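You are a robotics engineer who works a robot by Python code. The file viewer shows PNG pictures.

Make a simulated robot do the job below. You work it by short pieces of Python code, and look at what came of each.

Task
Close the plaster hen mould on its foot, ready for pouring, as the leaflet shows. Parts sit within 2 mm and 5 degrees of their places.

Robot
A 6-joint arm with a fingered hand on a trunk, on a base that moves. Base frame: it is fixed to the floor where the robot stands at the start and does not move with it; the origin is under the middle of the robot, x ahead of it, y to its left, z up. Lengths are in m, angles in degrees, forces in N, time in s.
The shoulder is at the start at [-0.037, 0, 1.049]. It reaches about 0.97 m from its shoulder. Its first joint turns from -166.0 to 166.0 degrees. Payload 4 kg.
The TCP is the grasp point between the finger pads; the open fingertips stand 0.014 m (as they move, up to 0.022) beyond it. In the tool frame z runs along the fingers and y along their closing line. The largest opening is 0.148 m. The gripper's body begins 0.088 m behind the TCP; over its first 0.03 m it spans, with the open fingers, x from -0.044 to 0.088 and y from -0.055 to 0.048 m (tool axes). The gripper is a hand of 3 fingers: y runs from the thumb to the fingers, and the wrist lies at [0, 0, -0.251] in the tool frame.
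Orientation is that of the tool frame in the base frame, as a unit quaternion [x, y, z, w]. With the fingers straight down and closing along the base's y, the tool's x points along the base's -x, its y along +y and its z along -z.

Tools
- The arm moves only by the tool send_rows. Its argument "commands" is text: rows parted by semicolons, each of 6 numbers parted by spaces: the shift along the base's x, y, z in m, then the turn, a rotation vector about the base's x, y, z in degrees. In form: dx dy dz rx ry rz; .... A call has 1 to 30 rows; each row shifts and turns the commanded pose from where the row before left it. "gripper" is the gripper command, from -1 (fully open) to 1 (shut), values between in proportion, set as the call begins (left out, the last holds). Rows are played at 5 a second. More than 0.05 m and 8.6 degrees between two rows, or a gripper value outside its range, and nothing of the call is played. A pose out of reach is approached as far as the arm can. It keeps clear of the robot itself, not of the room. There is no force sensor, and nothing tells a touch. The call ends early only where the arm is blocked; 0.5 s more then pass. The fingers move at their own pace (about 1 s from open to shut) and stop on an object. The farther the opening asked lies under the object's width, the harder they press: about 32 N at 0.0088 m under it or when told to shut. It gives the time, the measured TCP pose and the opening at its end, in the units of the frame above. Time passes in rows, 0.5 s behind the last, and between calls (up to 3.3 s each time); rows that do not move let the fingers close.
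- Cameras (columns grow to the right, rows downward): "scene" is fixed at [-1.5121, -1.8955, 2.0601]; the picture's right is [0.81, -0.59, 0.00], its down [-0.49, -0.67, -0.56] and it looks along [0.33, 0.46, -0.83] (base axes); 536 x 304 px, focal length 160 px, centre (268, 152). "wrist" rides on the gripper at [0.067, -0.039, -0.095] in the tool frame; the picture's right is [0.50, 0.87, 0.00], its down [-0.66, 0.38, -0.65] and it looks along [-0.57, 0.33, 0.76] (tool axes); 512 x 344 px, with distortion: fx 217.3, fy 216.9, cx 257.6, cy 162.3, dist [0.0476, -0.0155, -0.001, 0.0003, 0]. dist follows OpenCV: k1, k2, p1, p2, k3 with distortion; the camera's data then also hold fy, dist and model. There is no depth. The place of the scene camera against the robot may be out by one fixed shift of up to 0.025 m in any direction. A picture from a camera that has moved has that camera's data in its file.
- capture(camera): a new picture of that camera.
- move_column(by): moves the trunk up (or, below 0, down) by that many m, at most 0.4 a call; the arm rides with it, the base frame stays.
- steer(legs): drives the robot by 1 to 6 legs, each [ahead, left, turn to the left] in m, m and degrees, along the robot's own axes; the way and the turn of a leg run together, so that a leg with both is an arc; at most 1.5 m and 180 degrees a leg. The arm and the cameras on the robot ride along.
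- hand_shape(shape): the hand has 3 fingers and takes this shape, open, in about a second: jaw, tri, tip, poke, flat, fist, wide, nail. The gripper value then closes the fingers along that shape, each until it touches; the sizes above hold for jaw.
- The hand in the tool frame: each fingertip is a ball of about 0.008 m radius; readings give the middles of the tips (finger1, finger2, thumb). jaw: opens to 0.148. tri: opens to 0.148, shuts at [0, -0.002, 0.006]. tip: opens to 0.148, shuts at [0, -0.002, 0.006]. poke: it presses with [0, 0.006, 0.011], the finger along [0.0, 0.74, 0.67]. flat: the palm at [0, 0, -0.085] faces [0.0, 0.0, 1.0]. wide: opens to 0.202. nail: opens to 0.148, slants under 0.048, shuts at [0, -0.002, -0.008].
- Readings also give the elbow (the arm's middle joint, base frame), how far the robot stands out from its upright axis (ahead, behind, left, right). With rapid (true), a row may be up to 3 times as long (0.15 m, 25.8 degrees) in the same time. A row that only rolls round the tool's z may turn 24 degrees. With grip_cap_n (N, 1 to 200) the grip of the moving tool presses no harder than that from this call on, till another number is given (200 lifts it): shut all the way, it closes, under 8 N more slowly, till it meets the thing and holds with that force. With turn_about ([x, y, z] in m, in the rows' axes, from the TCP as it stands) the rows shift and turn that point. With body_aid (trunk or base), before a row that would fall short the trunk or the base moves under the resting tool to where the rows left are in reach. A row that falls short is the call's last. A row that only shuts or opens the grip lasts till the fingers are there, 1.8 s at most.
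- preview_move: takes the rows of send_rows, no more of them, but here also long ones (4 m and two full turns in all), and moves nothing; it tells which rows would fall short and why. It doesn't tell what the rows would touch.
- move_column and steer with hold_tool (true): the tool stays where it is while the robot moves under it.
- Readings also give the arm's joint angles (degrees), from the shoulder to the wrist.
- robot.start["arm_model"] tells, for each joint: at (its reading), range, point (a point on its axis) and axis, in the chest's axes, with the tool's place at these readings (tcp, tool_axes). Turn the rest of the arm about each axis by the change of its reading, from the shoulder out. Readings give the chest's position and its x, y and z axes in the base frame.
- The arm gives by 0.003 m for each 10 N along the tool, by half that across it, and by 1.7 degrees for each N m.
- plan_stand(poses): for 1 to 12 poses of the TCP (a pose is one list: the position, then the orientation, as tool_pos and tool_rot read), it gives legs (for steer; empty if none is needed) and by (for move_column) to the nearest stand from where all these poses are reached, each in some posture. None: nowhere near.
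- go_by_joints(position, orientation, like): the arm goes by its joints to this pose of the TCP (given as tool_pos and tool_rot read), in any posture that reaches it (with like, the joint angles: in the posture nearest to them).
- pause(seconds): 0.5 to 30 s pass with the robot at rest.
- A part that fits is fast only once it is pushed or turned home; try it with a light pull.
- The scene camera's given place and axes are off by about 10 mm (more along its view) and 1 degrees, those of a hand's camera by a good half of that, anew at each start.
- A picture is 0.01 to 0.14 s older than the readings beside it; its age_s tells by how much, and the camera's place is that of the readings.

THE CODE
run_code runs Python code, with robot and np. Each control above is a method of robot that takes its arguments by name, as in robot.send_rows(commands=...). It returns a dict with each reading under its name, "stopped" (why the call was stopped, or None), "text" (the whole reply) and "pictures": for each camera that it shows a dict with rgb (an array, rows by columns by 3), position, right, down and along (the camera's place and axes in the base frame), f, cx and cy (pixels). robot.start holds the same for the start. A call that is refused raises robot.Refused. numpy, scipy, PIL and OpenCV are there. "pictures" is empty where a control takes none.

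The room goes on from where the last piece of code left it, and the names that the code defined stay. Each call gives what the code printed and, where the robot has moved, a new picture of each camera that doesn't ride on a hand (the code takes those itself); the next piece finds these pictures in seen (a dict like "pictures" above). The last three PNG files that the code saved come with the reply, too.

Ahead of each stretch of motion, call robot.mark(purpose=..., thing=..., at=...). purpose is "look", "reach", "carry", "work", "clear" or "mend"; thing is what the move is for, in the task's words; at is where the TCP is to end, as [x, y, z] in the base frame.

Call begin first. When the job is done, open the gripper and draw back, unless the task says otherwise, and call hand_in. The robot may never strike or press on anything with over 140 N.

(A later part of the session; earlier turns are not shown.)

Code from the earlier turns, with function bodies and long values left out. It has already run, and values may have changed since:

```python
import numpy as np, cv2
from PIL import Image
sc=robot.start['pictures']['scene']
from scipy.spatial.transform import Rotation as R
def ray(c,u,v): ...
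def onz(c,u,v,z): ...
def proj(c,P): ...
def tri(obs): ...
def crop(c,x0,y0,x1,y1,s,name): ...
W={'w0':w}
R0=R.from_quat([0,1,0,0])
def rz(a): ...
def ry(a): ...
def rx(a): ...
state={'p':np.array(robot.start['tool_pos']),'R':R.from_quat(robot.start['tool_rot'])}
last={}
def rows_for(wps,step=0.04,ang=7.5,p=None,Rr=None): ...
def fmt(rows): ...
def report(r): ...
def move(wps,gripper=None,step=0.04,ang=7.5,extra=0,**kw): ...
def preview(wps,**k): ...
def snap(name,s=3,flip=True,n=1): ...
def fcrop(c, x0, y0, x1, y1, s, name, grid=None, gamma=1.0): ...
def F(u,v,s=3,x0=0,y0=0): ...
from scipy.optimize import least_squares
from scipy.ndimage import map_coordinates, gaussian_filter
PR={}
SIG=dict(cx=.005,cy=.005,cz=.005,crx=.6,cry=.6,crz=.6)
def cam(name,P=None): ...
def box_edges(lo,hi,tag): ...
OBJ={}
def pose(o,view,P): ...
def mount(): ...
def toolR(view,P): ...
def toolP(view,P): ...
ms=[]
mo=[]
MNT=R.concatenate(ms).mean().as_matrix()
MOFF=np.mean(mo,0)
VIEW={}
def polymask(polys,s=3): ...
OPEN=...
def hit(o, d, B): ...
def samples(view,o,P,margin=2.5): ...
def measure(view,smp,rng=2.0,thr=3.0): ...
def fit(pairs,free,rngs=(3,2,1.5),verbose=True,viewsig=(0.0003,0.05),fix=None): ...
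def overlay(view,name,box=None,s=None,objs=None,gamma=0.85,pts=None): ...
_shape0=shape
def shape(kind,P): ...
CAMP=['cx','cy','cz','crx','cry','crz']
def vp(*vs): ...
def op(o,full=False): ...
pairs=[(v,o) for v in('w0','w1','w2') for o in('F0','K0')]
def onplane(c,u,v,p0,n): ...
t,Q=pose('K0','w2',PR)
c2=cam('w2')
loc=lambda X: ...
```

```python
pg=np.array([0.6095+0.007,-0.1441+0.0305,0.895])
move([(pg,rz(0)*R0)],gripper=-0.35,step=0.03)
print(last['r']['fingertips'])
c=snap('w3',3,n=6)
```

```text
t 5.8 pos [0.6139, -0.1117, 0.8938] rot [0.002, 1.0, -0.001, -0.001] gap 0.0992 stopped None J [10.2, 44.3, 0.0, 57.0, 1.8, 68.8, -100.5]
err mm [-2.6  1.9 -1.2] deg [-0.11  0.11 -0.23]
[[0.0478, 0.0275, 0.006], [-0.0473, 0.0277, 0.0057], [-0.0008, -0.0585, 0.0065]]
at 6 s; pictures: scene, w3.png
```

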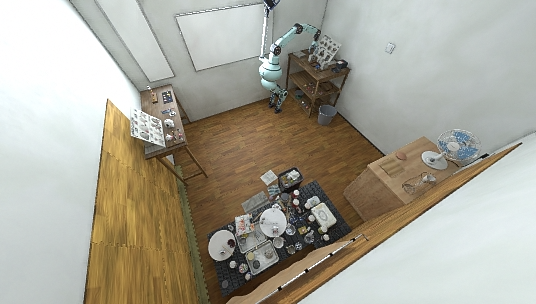

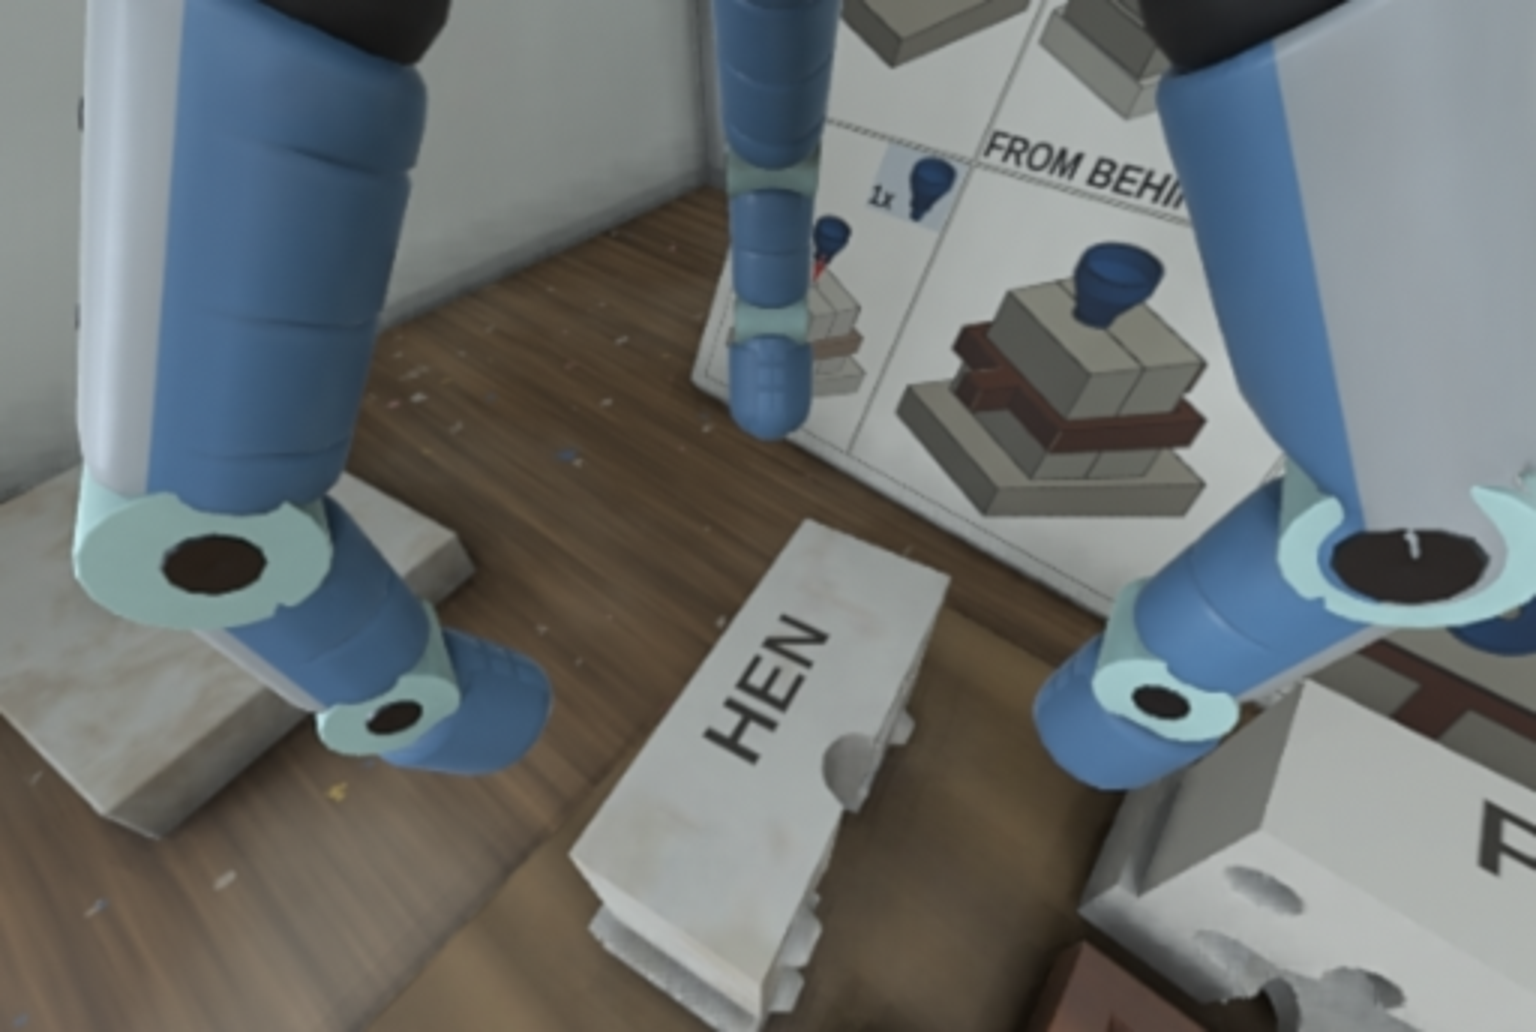

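```python
w3=W['w3']
print('cam->tool',toolP('w3',{}), w3['tool_pos'])
M100=polymask([[(82,0),(450,0),(425,130),(335,490),(440,630),(540,665),(552,720),(510,770),(380,770),(320,745),(190,630),(75,575)],[(712,0),(840,0),(812,420),(770,440),(728,410)],[(1140,0),(1536,0),(1536,600),(1390,640),(1240,730),(1130,790),(1070,780),(1032,715),(1120,590),(1280,470),(1230,380),(1158,90)]])
VIEW['w3']=dict(objs=['F0','K0'],mask=M100,skip={'K0':['l:y-z-','l:x-z+','u:x+y-','l:x+y-','u:x-y-','l:x-y-','u:y-z+']})
pairs=[(v,o) for v in('w0','w1','w2','w3') for o in('F0','K0')]
fit(pairs,CAMP+op('F0')+op('K0')+['fa','fb','fh','ha','ht','hh','he','he2','hs','ba','bb','bh']+vp('w0','w1','w2','w3'),rngs=(4,2,1.5,1.5),viewsig=(0.0006,0.1))
print({k:round(PR[k],4) for k in vp('w0','w1','w2','w3')})
overlay('w3','c.png')
# finger joints in the tool frame
def toolcam(P=None):
    P=P or PR
    A=MNT; pos=MOFF+A@np.array([P['cx'],P['cy'],P['cz']]);A=A@R.from_rotvec([P['crx'],P['cry'],P['crz']],degrees=True).as_matrix()
    d=dict(W['w0']);d.update(position=pos,right=A[:,0],down=A[:,1],along=A[:,2]);return d
tc=toolcam()
print('tips px',(np.array([511,343])-proj(tc,last['r']['fingertips']))*3+1)
er=np.array([np.cos(np.radians(30)),.5,0]);nn=np.array([.5,-np.cos(np.radians(30)),0])
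for nm,(u,v) in dict(mid_open=(196,563),dist_open=(256,765),mid=(214,564),dist=(394,717)).items():
    X=onplane(tc,*F(u,v),nn*0.0105,nn);print(nm,'r %.4f z %.4f'%(X@er,X[2]))
```

```text
cam->tool [ 0.61385668 -0.11214274  0.89395779] [ 0.6139 -0.1117  0.8938]
cx=0.0027(0.0020) cy=-0.0010(0.0034) cz=0.0000(0.0034) crx=-0.0165(0.1280) cry=-0.2848(0.1174) crz=0.2414(0.1449) F0_x=0.5761(0.0018) F0_y=0.1328(0.0021) F0_z=0.7870(0.0047) F0_rz=-2.2314(0.1840) K0_x=0.6079(0.0014) K0_y=-0.1423(0.0020) K0_z=0.7687(0.0049) K0_rz=0.1127(0.1794) fa=0.0647(0.0002) fb=0.0848(0.0002) fh=0.0239(0.0002) ha=0.0500(0.0004) ht=0.0422(0.0003) hh=0.0866(0.0015) he=0.0049(0.0002) he2=0.0056(0.0006) hs=0.0295(0.0016) ba=0.0195(0.0008) bb=0.0196(0.0007) bh=0.0078(0.0009)
('w0', 'F0') n 160 mad 0.06 f:x-y+ -0.4
('w0', 'K0') n 18 mad 0.07 
('w1', 'F0') n 79 mad 0.06 f:x+y- 0.4
('w1', 'K0') n 72 mad 0.07 
('w2', 'F0') n 83 mad 0.06 f:x-y+ 0.4
('w2', 'K0') n 186 mad 0.06 
('w3', 'F0') n 146 mad 0.07 
('w3', 'K0') n 189 mad 0.06 
{'w0_x': np.float64(-0.0001), 'w0_y': np.float64(0.0), 'w0_z': np.float64(-0.0), 'w0_rx': np.float64(-0.0133), 'w0_ry': np.float64(0.0319), 'w0_rz': np.float64(0.02), 'w1_x': np.float64(0.0001), 'w1_y': np.float64(-0.0), 'w1_z': np.float64(-0.0002), 'w1_rx': np.float64(-0.0136), 'w1_ry': np.float64(-0.0152), 'w1_rz': np.float64(-0.0014), 'w2_x': np.float64(0.0001), 'w2_y': np.float64(0.0004), 'w2_z': np.float64(0.0003), 'w2_rx': np.float64(0.0261), 'w2_ry': np.float64(-0.0351), 'w2_rz': np.float64(-0.0743), 'w3_x': np.float64(-0.0001), 'w3_y': np.float64(-0.0004), 'w3_z': np.float64(-0.0001), 'w3_rx': np.float64(-0.0121), 'w3_ry': np.float64(0.0226), 'w3_rz': np.float64(0.0434)}
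c.png w3 [0, 144, 328, 344] 4
tips px [[ 485.20342625  701.85497411]
 [ 764.59154005  398.94803944]
 [1077.18338556  705.76046684]]
mid_open r 0.0659 z -0.0486
dist_open r 0.0770 z -0.0177
mid r 0.0650 z -0.0478
dist r 0.0629 z -0.0151
at 6 s; pictures: c.png
```

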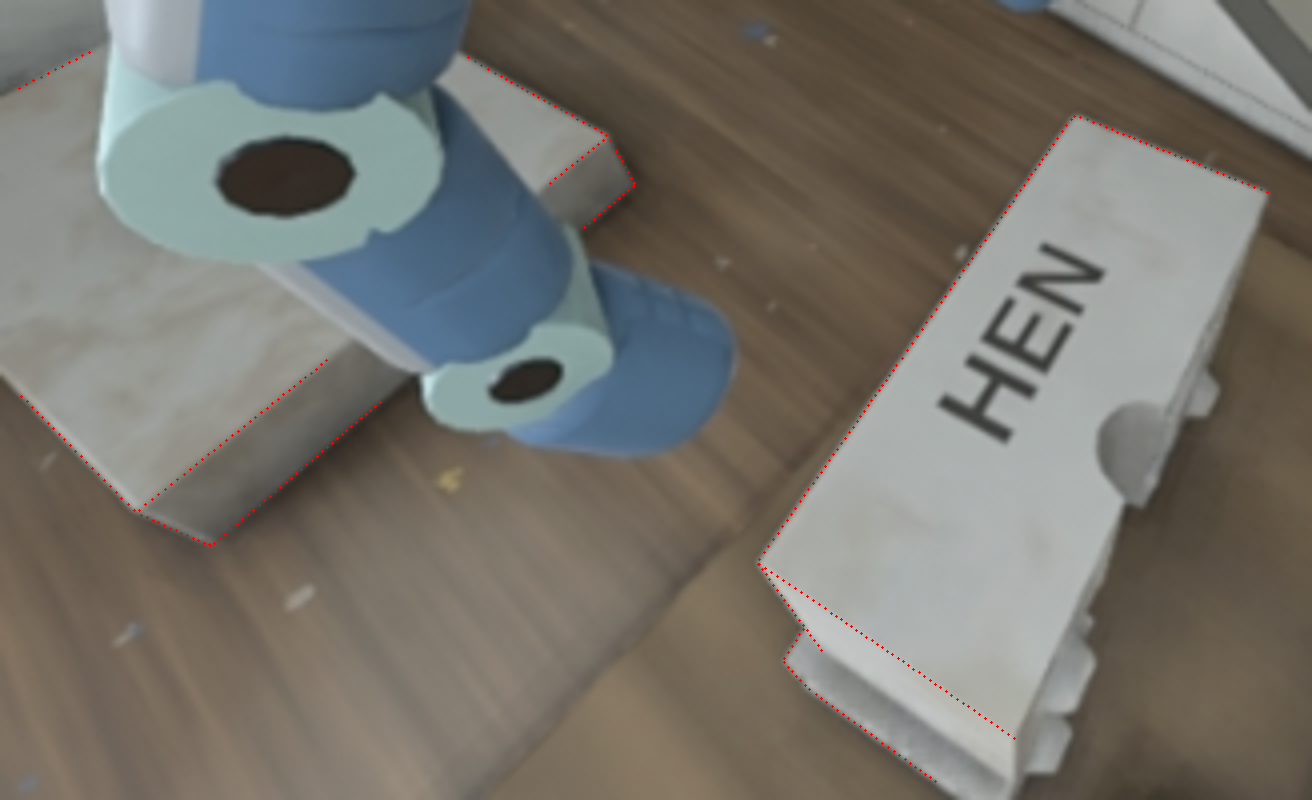

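```python
pg=np.array([0.6160,-0.1128,0.847])
move([(pg,rz(0)*R0)],step=0.016,extra=1)
c=snap('w4',3,n=4)
```

```text
t 7.1 pos [0.6159, -0.1116, 0.8458] rot [0.002, 1.0, 0.0, -0.001] gap 0.0994 stopped None J [10.0, 47.5, 0.0, 58.8, 1.9, 63.8, -100.5]
err mm [-0.1  1.2 -1.2] deg [ 0.    0.11 -0.23]
at 7 s; pictures: scene, w4.png
```

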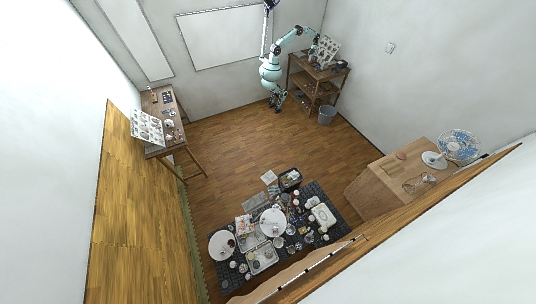

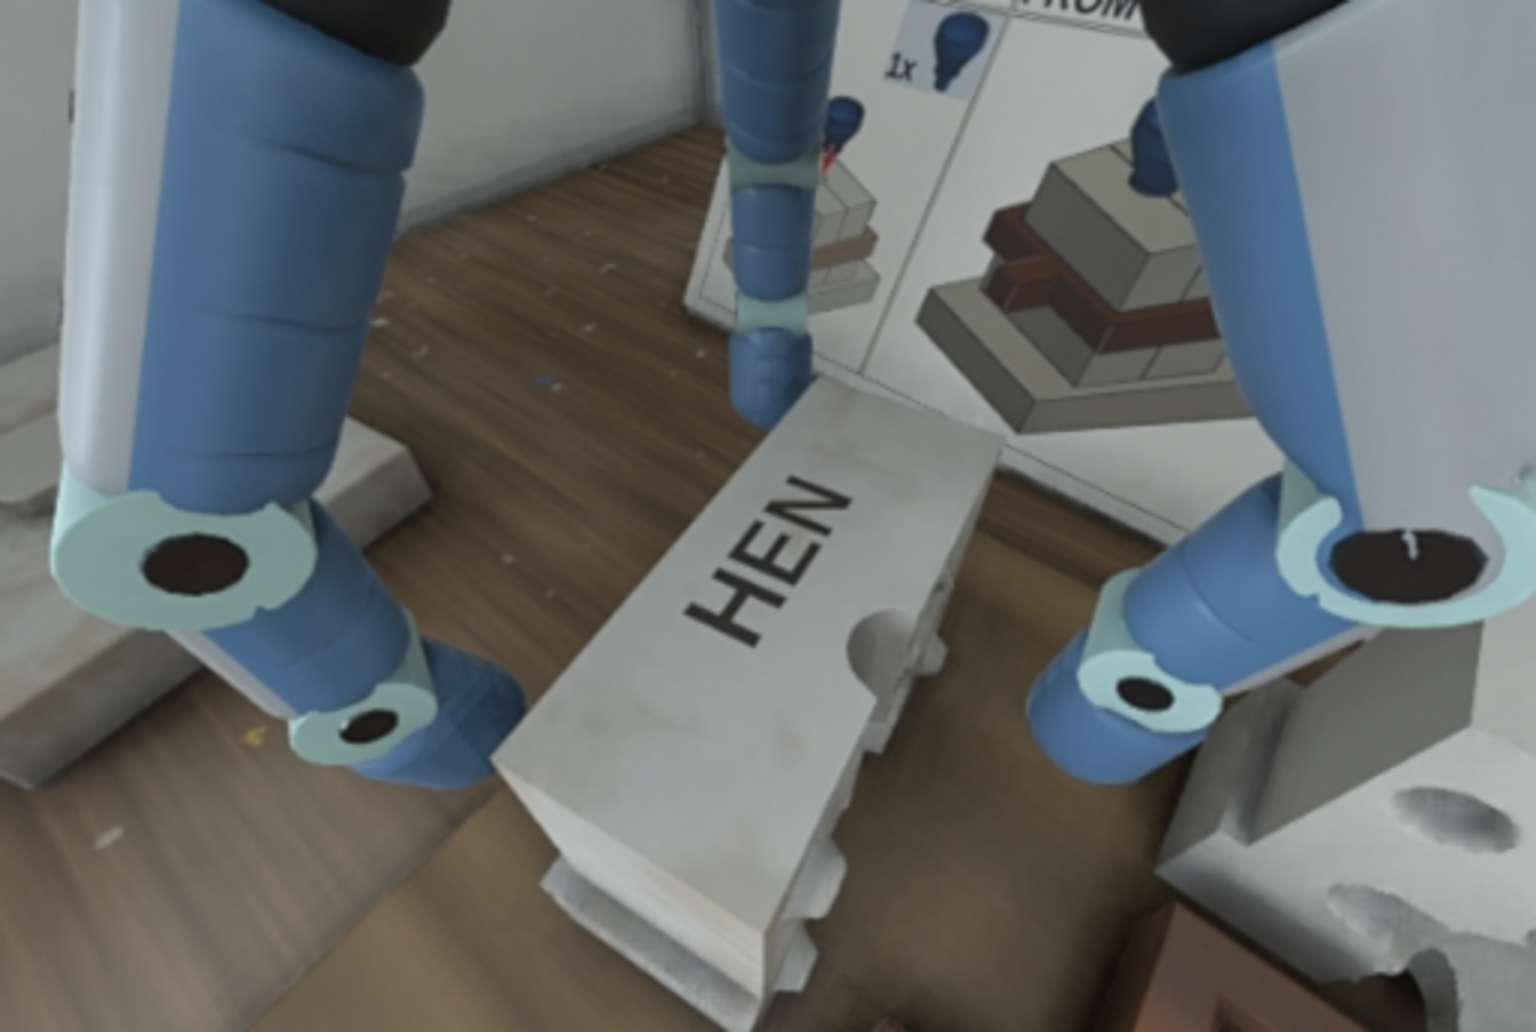

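```python
r=robot.send_rows(commands='0 0 0 0 0 0',gripper=1,grip_cap_n=25);report(r);print(r['fingertips'])
c=snap('w5',3,n=4)
```

```text
t 9.4 pos [0.6163, -0.1113, 0.8458] rot [0.001, 1.0, 0.0, 0.0] gap 0.0554 stopped None J [10.0, 47.5, 0.0, 58.8, 1.9, 63.7, -100.5]
[[0.0324, 0.0193, 0.0063], [-0.0275, 0.0178, 0.0068], [-0.0005, -0.0372, 0.0056]]
at 9 s; pictures: scene, w5.png
```

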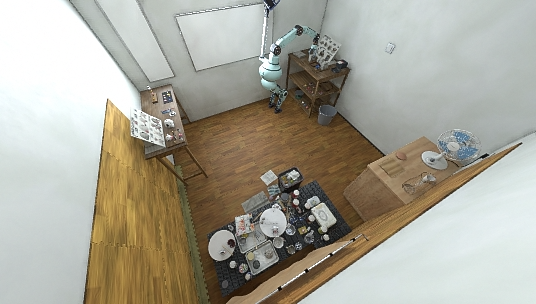

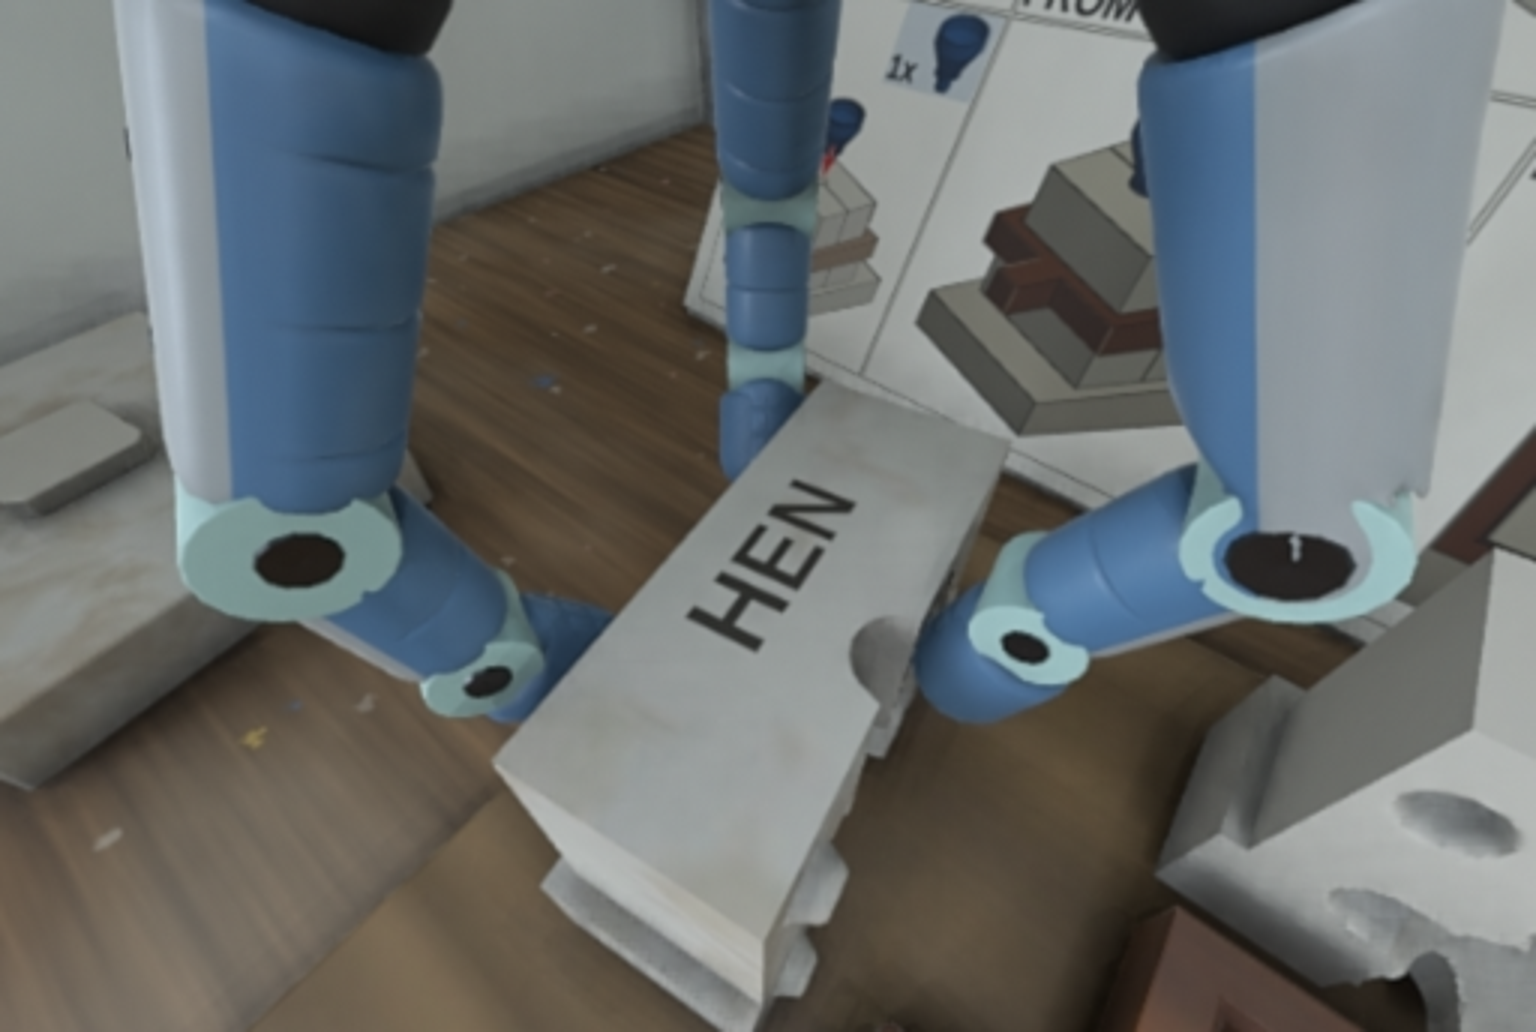

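```python
c0=cam('w0');zt=0.763
print('table edge',[onz(c0,u/2,v/2,zt).round(3) for u,v in[(537,263),(430,372),(322,478)]])
print('wall/floor',[onz(c0,u/2,v/2,0).round(3) for u,v in[(527,97),(560,50),(598,0)]])
print('scene wall/floor',[onz(sc,u/3,v/3,0).round(3) for u,v in[(575,368),(700,330),(800,298),(1015,338),(1150,465)]])
# wall corner (vertical line) from two views
c3=cam('w3');c2=cam('w2')
def hz(c,u,v): d=ray(c,u,v);return c['position'][:2],d[:2]/np.linalg.norm(d[:2])
obs=[hz(c0,290/2,570/2),hz(c3,*F(702,100)),hz(c2,*F(650,100)),hz(cam('w1'),*F(60,10))]
for i in (1,2):
    A=np.array([obs[0][1],-obs[i][1]]).T;s=np.linalg.solve(A,obs[i][0]-obs[0][0]);print('corner',obs[0][0]+s[0]*obs[0][1])
print('table edge w3',[onz(c3,*F(u,v),zt).round(3) for u,v in[(0,503),(400,325),(705,185)]])
print('whiteboard corner ray',c0['position'],ray(c0,845/2,25/2))
Image.fromarray(W['w0']['rgb']).resize((1536,1032),Image.BICUBIC).rotate(180).save('a.png')
crop(seen['scene'],240,0,350,110,9,'b.png')
```

```text
table edge [array([0.452, 0.285, 0.763]), array([0.678, 0.249, 0.763]), array([1.03 , 0.188, 0.763])]
wall/floor [array([0.464, 0.296, 0.   ]), array([0.344, 0.312, 0.   ]), array([0.229, 0.333, 0.   ])]
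scene wall/floor [array([-1.405,  0.551,  0.   ]), array([-0.644,  0.406,  0.   ]), array([0.051, 0.29 , 0.   ]), array([ 0.904, -0.816,  0.   ]), array([ 0.715, -1.849,  0.   ])]
corner [1.05577913 0.1934218 ]
corner [1.05120048 0.1930761 ]
table edge w3 [array([0.56 , 0.264, 0.763]), array([0.758, 0.23 , 0.763]), array([1.036, 0.182, 0.763])]
whiteboard corner ray [0.23186713 0.131214   1.17751758] [-0.16502948  0.50539663 -0.84695898]
at 9 s; pictures: a.png, b.png
```

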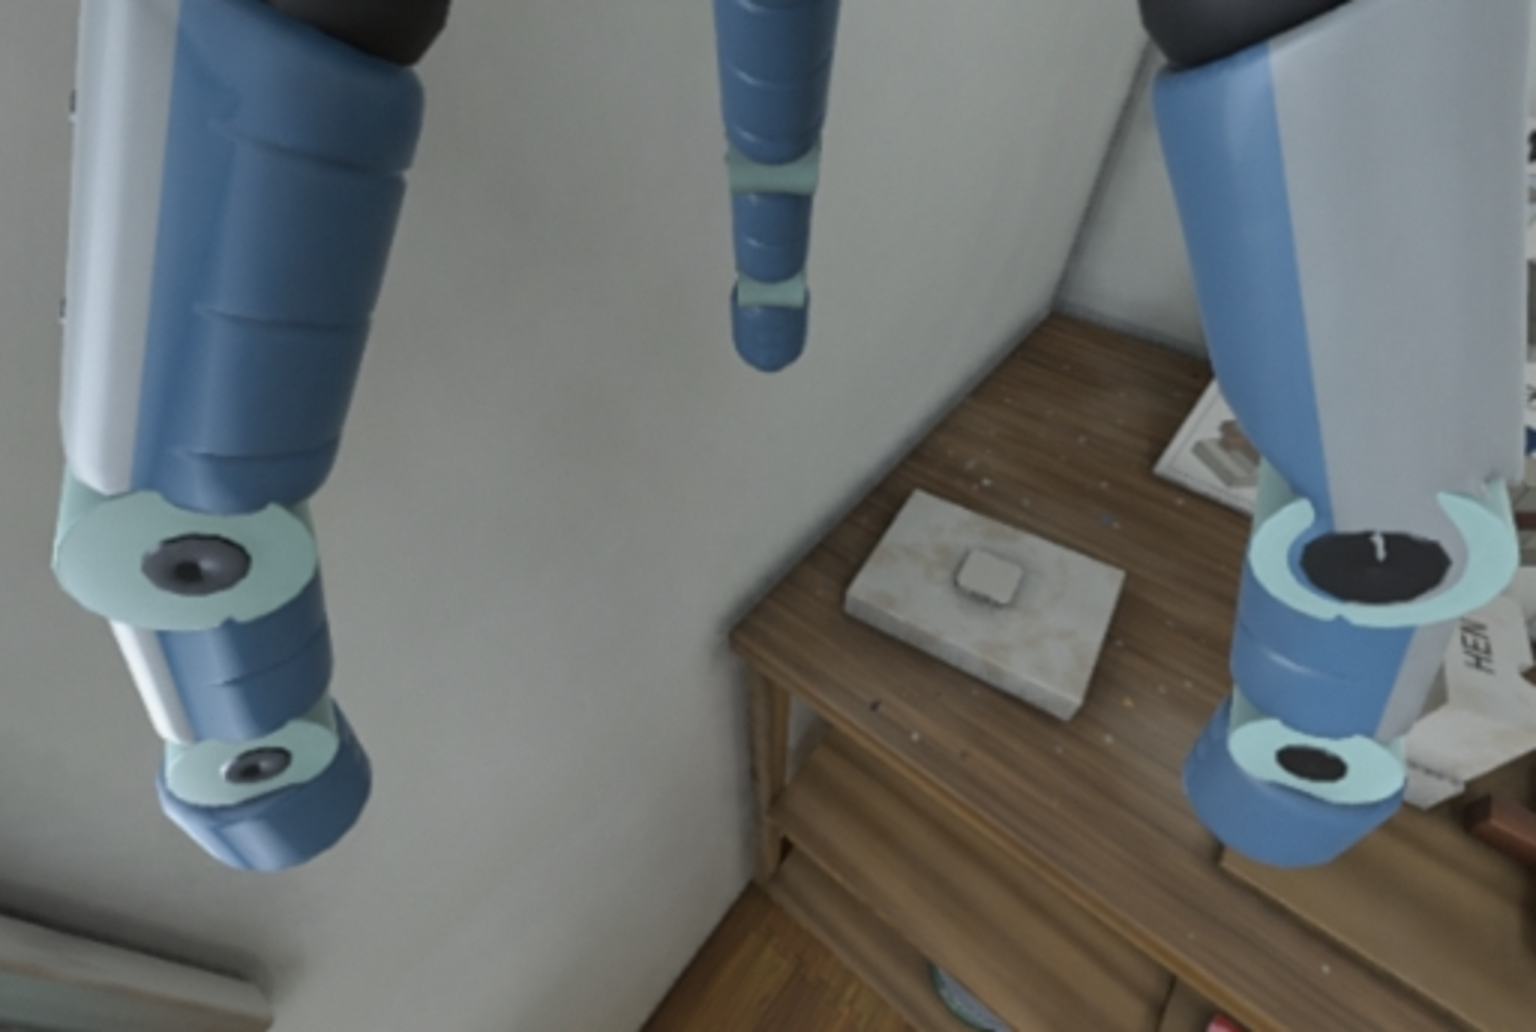

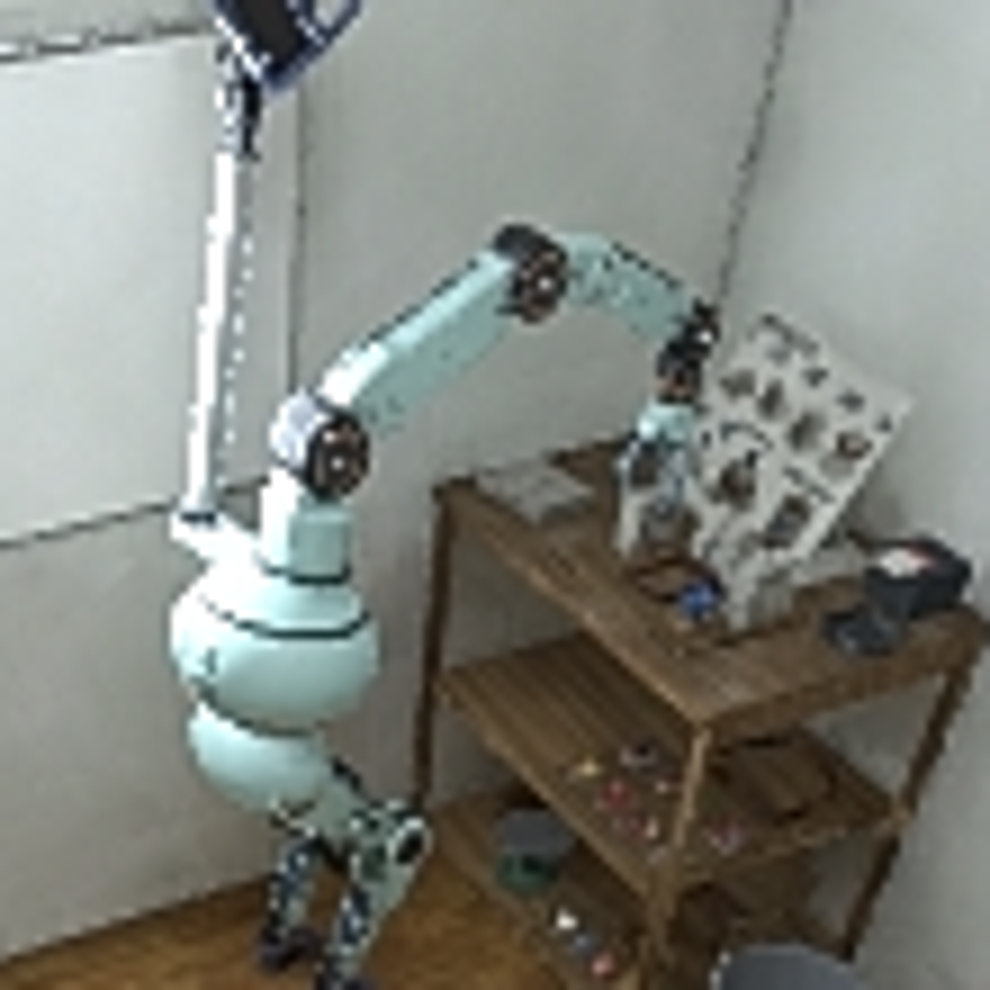

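```python
Fc=np.array([0.577,0.1325,0.787]);Fy=-2.25
def Fw(x,y,z=0): return Fc+rz(Fy).apply([x,y,z])
tgt=Fw(0.008,0.025+0.0305);tgt[2]=0.880
robot.mark(purpose='carry',thing='first hen mould half (with keys)',at=tgt.tolist())
p0=state['p']
move([(p0+[0,0,0.008],rz(0)*R0,0.008),(p0+[0,0.002,0.03],rz(0)*R0,0.022),(p0+[0,0.02,0.05],rz(0)*R0,0.03),(np.r_[tgt[0],tgt[1]-0.03,0.897],rz(Fy)*R0,0.036),(np.r_[tgt[0],tgt[1]-0.008,0.893],rz(Fy)*R0,0.024),(tgt,rz(Fy)*R0,0.012)],extra=1)
print(last['r']['fingertips'])
c=snap('w6',3,n=6)
```

```text
t 12.8 pos [0.587, 0.1895, 0.8801] rot [0.02, 1.0, 0.0, 0.0] gap 0.0464 stopped None J [-17.6, 43.4, 0.0, 61.7, -3.4, 65.1, -69.1]
err mm [-0.2  1.9  0.1] deg [ 0.    0.   -0.04]
[[0.0134, 0.0124, 0.0024], [-0.01, 0.0127, 0.002], [-0.0002, -0.0388, 0.0058]]
at 13 s; pictures: scene, w6.png
```

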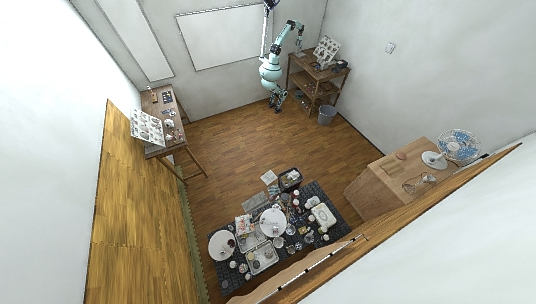

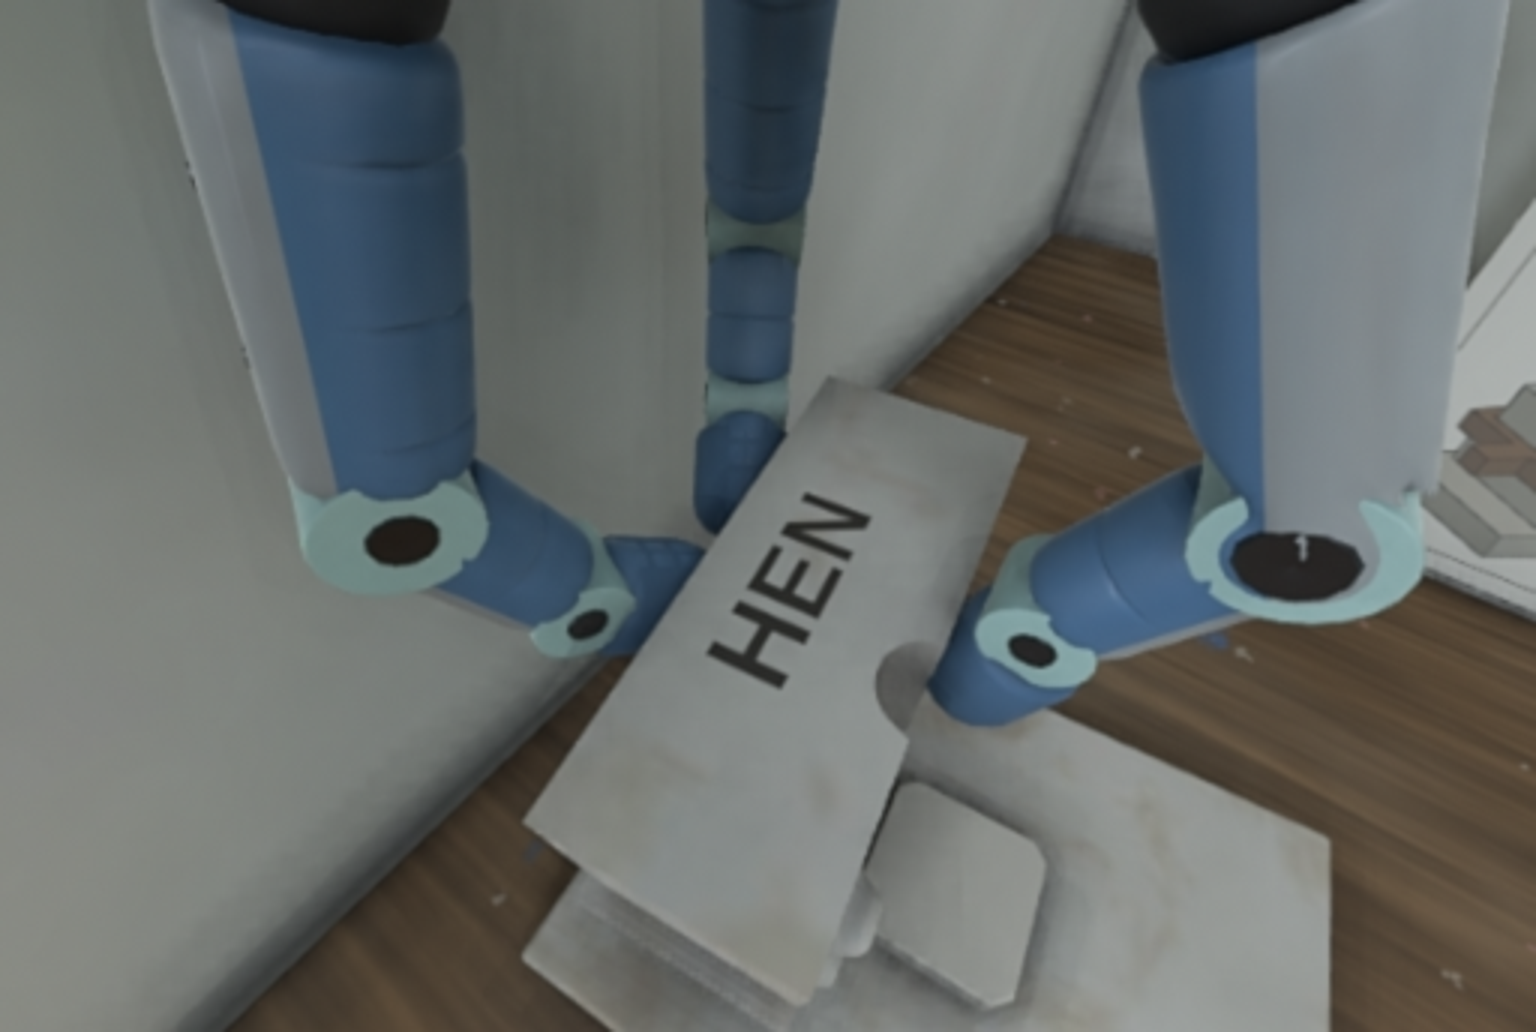

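```python
def ptfit(view,o,locs,pix,free=None):
    free=free or op(o,True)
    def res(x):
        P=dict(PR);P.update(zip(free,x));t,Q=pose(o,view,P)
        return (proj(cam(view,P),t+Q.apply(locs))-np.array(pix)).ravel()
    s=least_squares(res,[PR.get(k,0.) for k in free],x_scale='jac');PR.update(zip(free,s.x));print(dict(zip(free,s.x.round(4))),'res',s.fun.round(1))
OBJ['K6']=('K','tool');PR.update(K6_x=-.008,K6_y=-.031,K6_z=-.077)
a,t_,h=PR['ha'],PR['ht'],PR['hh']
ptfit('w6','K6',[(-a,t_,h),(a,t_,h),(a,0,h),(-a,0,h)],[F(523,822),F(831,376),F(1027,438),F(806,1003)])
MG=polymask([[(150,0),(455,0),(480,460),(600,535),(705,540),(630,660),(540,660),(420,595),(300,560)],[(700,0),(840,0),(790,430),(720,535),(693,500)],[(1138,0),(1510,0),(1425,570),(1340,625),(1220,630),(1095,680),(1010,725),(950,720),(925,685),(965,595),(1010,540),(1200,460),(1170,380)]])
VIEW['w6']=dict(objs=['F0','K6'],mask=MG,only={'K6':['u:x-z+','u:x+z+','u:y-z+','u:y+z+']})
overlay('w6','a.png');fcrop(W['w6'],165,250,355,344,8,'b.png',gamma=0.9)
```

```text
{'K6_x': np.float64(-0.0001), 'K6_y': np.float64(-0.034), 'K6_z': np.float64(-0.0792), 'K6_rx': np.float64(1.1852), 'K6_ry': np.float64(-6.0098), 'K6_rz': np.float64(1.7928)} res [ 0.1 -0.2  0.8  0.1 -0.8 -0.4 -0.   0.3]
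a.png w6 [162, 113, 459, 344] 4
at 13 s; pictures: a.png, b.png
```

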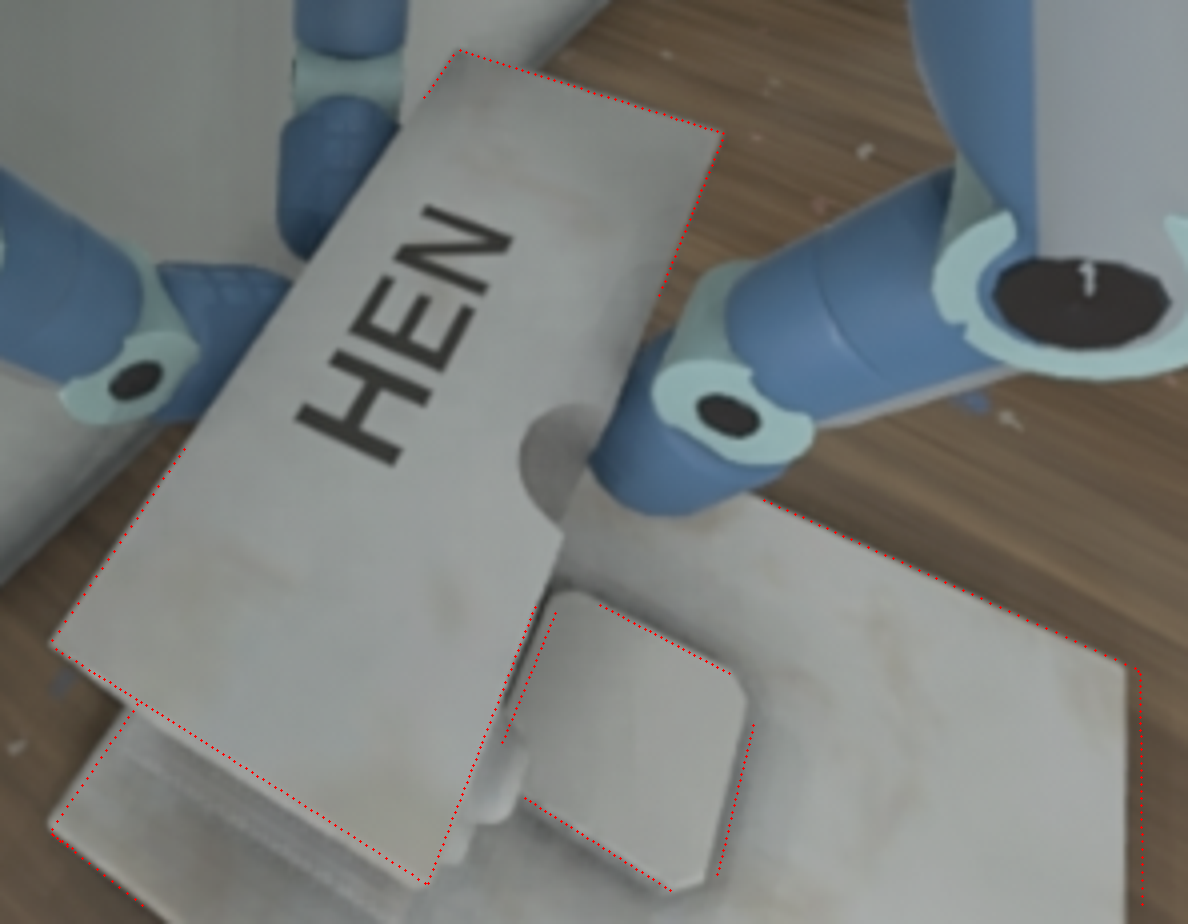

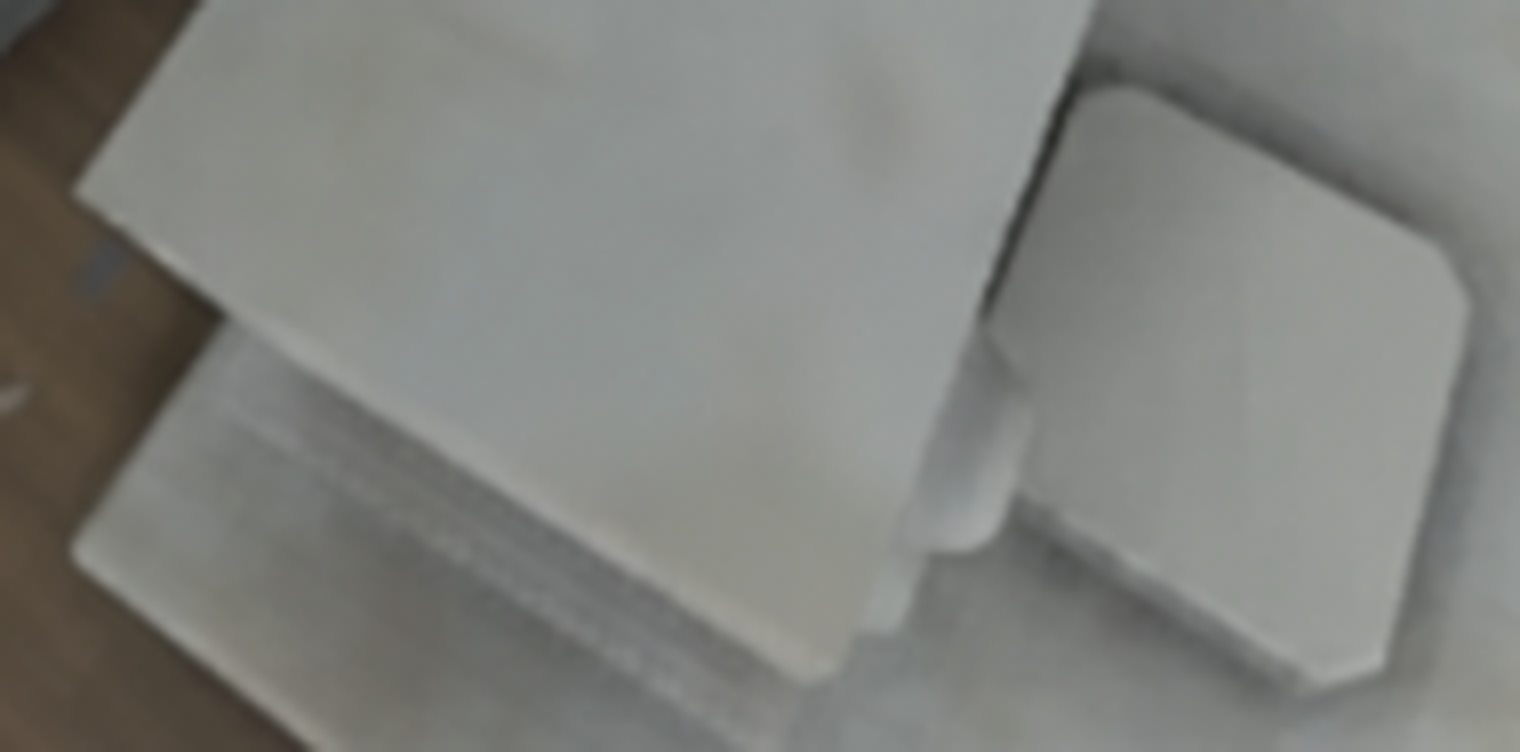

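```python
M100b=polymask([[(62,0),(450,0),(425,130),(320,490),(420,630),(520,680),(525,720),(480,790),(350,780),(290,745),(170,630),(50,575)],[(712,0),(840,0),(812,420),(770,440),(728,410)],[(1140,0),(1536,0),(1536,600),(1390,640),(1240,730),(1130,790),(1070,780),(1027,715),(1100,580),(1280,470),(1230,380),(1158,90)]])
VIEW['w4']=dict(objs=['F0','K0'],mask=M100b,skip={'K0':['l:y-z-','l:x-z+','u:x+y-','l:x+y-','u:x-y-','l:x-y-','u:y-z+']})
VS=('w0','w1','w2','w3','w4')
pairs=[(v,o) for v in VS for o in('F0','K0')]+[('w6','F0')]
VIEW['w6']['skip']={'F0':['f:x-z-','b:y+z+']}
fit(pairs,CAMP+op('F0')+op('K0')+['fa','fb','fh','ha','ht','hh','he','he2','hs','ba','bb','bh']+vp(*VS,'w6'),rngs=(5,3,1.5,1.5),viewsig=(0.0006,0.1))
print({k:round(float(PR[k]),4) for k in vp(*VS,'w6')})
fit([('w6','K6')],op('K6',True),rngs=(2,1.5,1.5))
VIEW['w6']['only']={}
overlay('w6','a.png')
def rel(view,o,f='F0'):
    t,Q=pose(o,view,PR);tf,Qf=pose(f,view,PR)
    print(o,'in',f,(Qf.inv().apply(t-tf)*1000).round(1),(Qf.inv()*Q).as_euler('xyz',degrees=True).round(2)); return Qf.inv().apply(t-tf),Qf.inv()*Q
rel('w6','K6')
```

```text
cx=0.0040(0.0019) cy=-0.0016(0.0034) cz=-0.0003(0.0033) crx=-0.0198(0.0872) cry=-0.2780(0.0884) crz=0.1716(0.1025) F0_x=0.5756(0.0014) F0_y=0.1347(0.0019) F0_z=0.7860(0.0046) F0_rz=-2.1700(0.1254) K0_x=0.6078(0.0012) K0_y=-0.1409(0.0019) K0_z=0.7682(0.0048) K0_rz=0.1564(0.1299) fa=0.0649(0.0001) fb=0.0849(0.0002) fh=0.0240(0.0002) ha=0.0502(0.0003) ht=0.0424(0.0002) hh=0.0861(0.0014) he=0.0049(0.0001) he2=0.0053(0.0005) hs=0.0297(0.0013) ba=0.0197(0.0001) bb=0.0198(0.0002) bh=0.0085(0.0003)
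('w0', 'F0') n 159 mad 0.06 f:x-y+ -0.4
('w0', 'K0') n 18 mad 0.08 
('w1', 'F0') n 79 mad 0.05 f:x+y- 0.4
('w1', 'K0') n 72 mad 0.08 
('w2', 'F0') n 82 mad 0.07 f:x-y+ 0.4
('w2', 'K0') n 187 mad 0.05 
('w3', 'F0') n 146 mad 0.07 
('w3', 'K0') n 189 mad 0.05 
('w4', 'F0') n 104 mad 0.11 
('w4', 'K0') n 209 mad 0.05 
('w6', 'F0') n 173 mad 0.07 
{'w0_x': -0.0003, 'w0_y': 0.0004, 'w0_z': 0.0, 'w0_rx': 0.0572, 'w0_ry': 0.0461, 'w0_rz': 0.0445, 'w1_x': 0.0001, 'w1_y': 0.0001, 'w1_z': -0.0001, 'w1_rx': 0.0052, 'w1_ry': -0.0235, 'w1_rz': 0.0044, 'w2_x': 0.0005, 'w2_y': 0.0005, 'w2_z': 0.0004, 'w2_rx': 0.0422, 'w2_ry': -0.0745, 'w2_rz': -0.093, 'w3_x': 0.0006, 'w3_y': 0.0002, 'w3_z': -0.0002, 'w3_rx': -0.0106, 'w3_ry': 0.0121, 'w3_rz': 0.0205, 'w4_x': -0.0009, 'w4_y': -0.0006, 'w4_z': -0.0004, 'w4_rx': -0.0298, 'w4_ry': 0.0448, 'w4_rz': 0.0115, 'w6_x': -0.0001, 'w6_y': -0.0005, 'w6_z': 0.0002, 'w6_rx': -0.0803, 'w6_ry': -0.0117, 'w6_rz': 0.0049}
K6_x=-0.0017(0.0003) K6_y=-0.0328(0.0008) K6_z=-0.0788(0.0003) K6_rx=1.4580(0.5497) K6_ry=-5.5159(0.2003) K6_rz=2.2646(0.0735)
('w6', 'K6') n 170 mad 0.11 
a.png w6 [160, 112, 454, 344] 4
K6 in F0 [ 7.9 23.9 15.1] [ 1.5  -5.51  2.2 ]
at 13 s; pictures: a.png
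```

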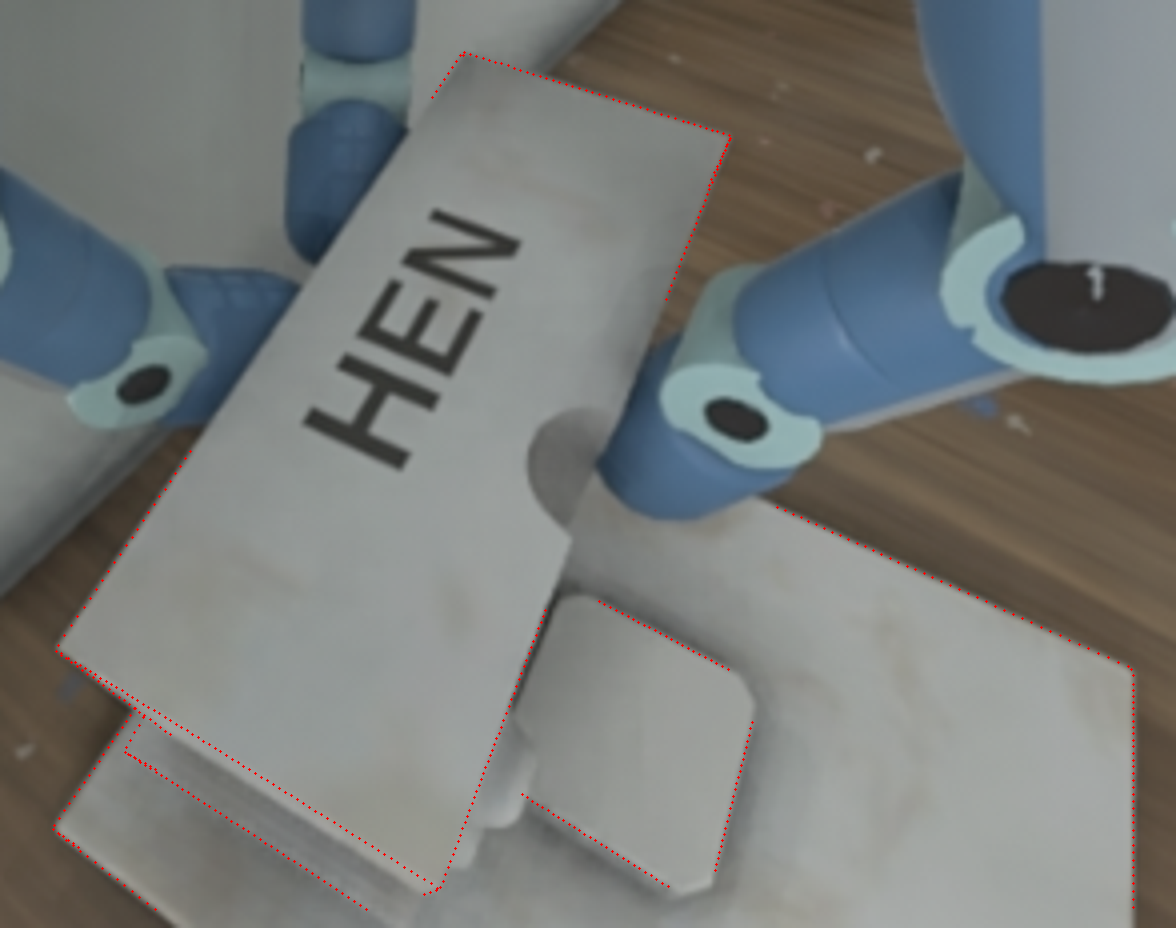

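```python
def servo(view,o,td,Rd=None,f='F0'):
    t,Q=pose(o,view,PR);tf,Qf=pose(f,view,PR)
    Qd=Qf*(Rd if Rd is not None else R.identity());tdw=tf+Qf.apply(td)
    D=Qd*Q.inv();tp=toolP(view,PR)
    newp=tdw+D.apply(tp-t)
    return W[view]['cmd'][0]+(newp-tp),D*W[view]['cmd'][1]
W['w6']['cmd']=(state['p'].copy(),state['R'])
_snap=snap
def snap(name,s=3,flip=True,n=4):
    c=_snap(name,s,flip,n);c['cmd']=(state['p'].copy(),state['R']);return c
p1,Q1=servo('w6','K6',[0,0.0245,0.007]);p2,Q2=servo('w6','K6',[0,0.0245,0.0005])
print(p1,p2,(Q2*R0.inv()).as_euler('xyz',degrees=True))
move([(p1,Q1,0.004),(p2,Q2,0.003)],ang=3)
print(last['r']['fingertips'])
c=snap('w7')
```

```text
[0.58813618 0.190162   0.87041303] [0.58813618 0.190162   0.86391303] [-1.72567863  5.44847725 -4.60341201]
t 14.2 pos [0.589, 0.1913, 0.8642] rot [0.04, 0.998, -0.015, -0.046] gap 0.0464 stopped None J [-17.5, 50.0, 0.0, 51.5, -3.1, 74.3, -67.0]
err mm [0.9 1.1 0.3] deg [-0.23 -0.23 -0.06]
[[0.0134, 0.0124, 0.0024], [-0.01, 0.0127, 0.002], [-0.0002, -0.0388, 0.0058]]
at 14 s; pictures: scene, w7.png
```

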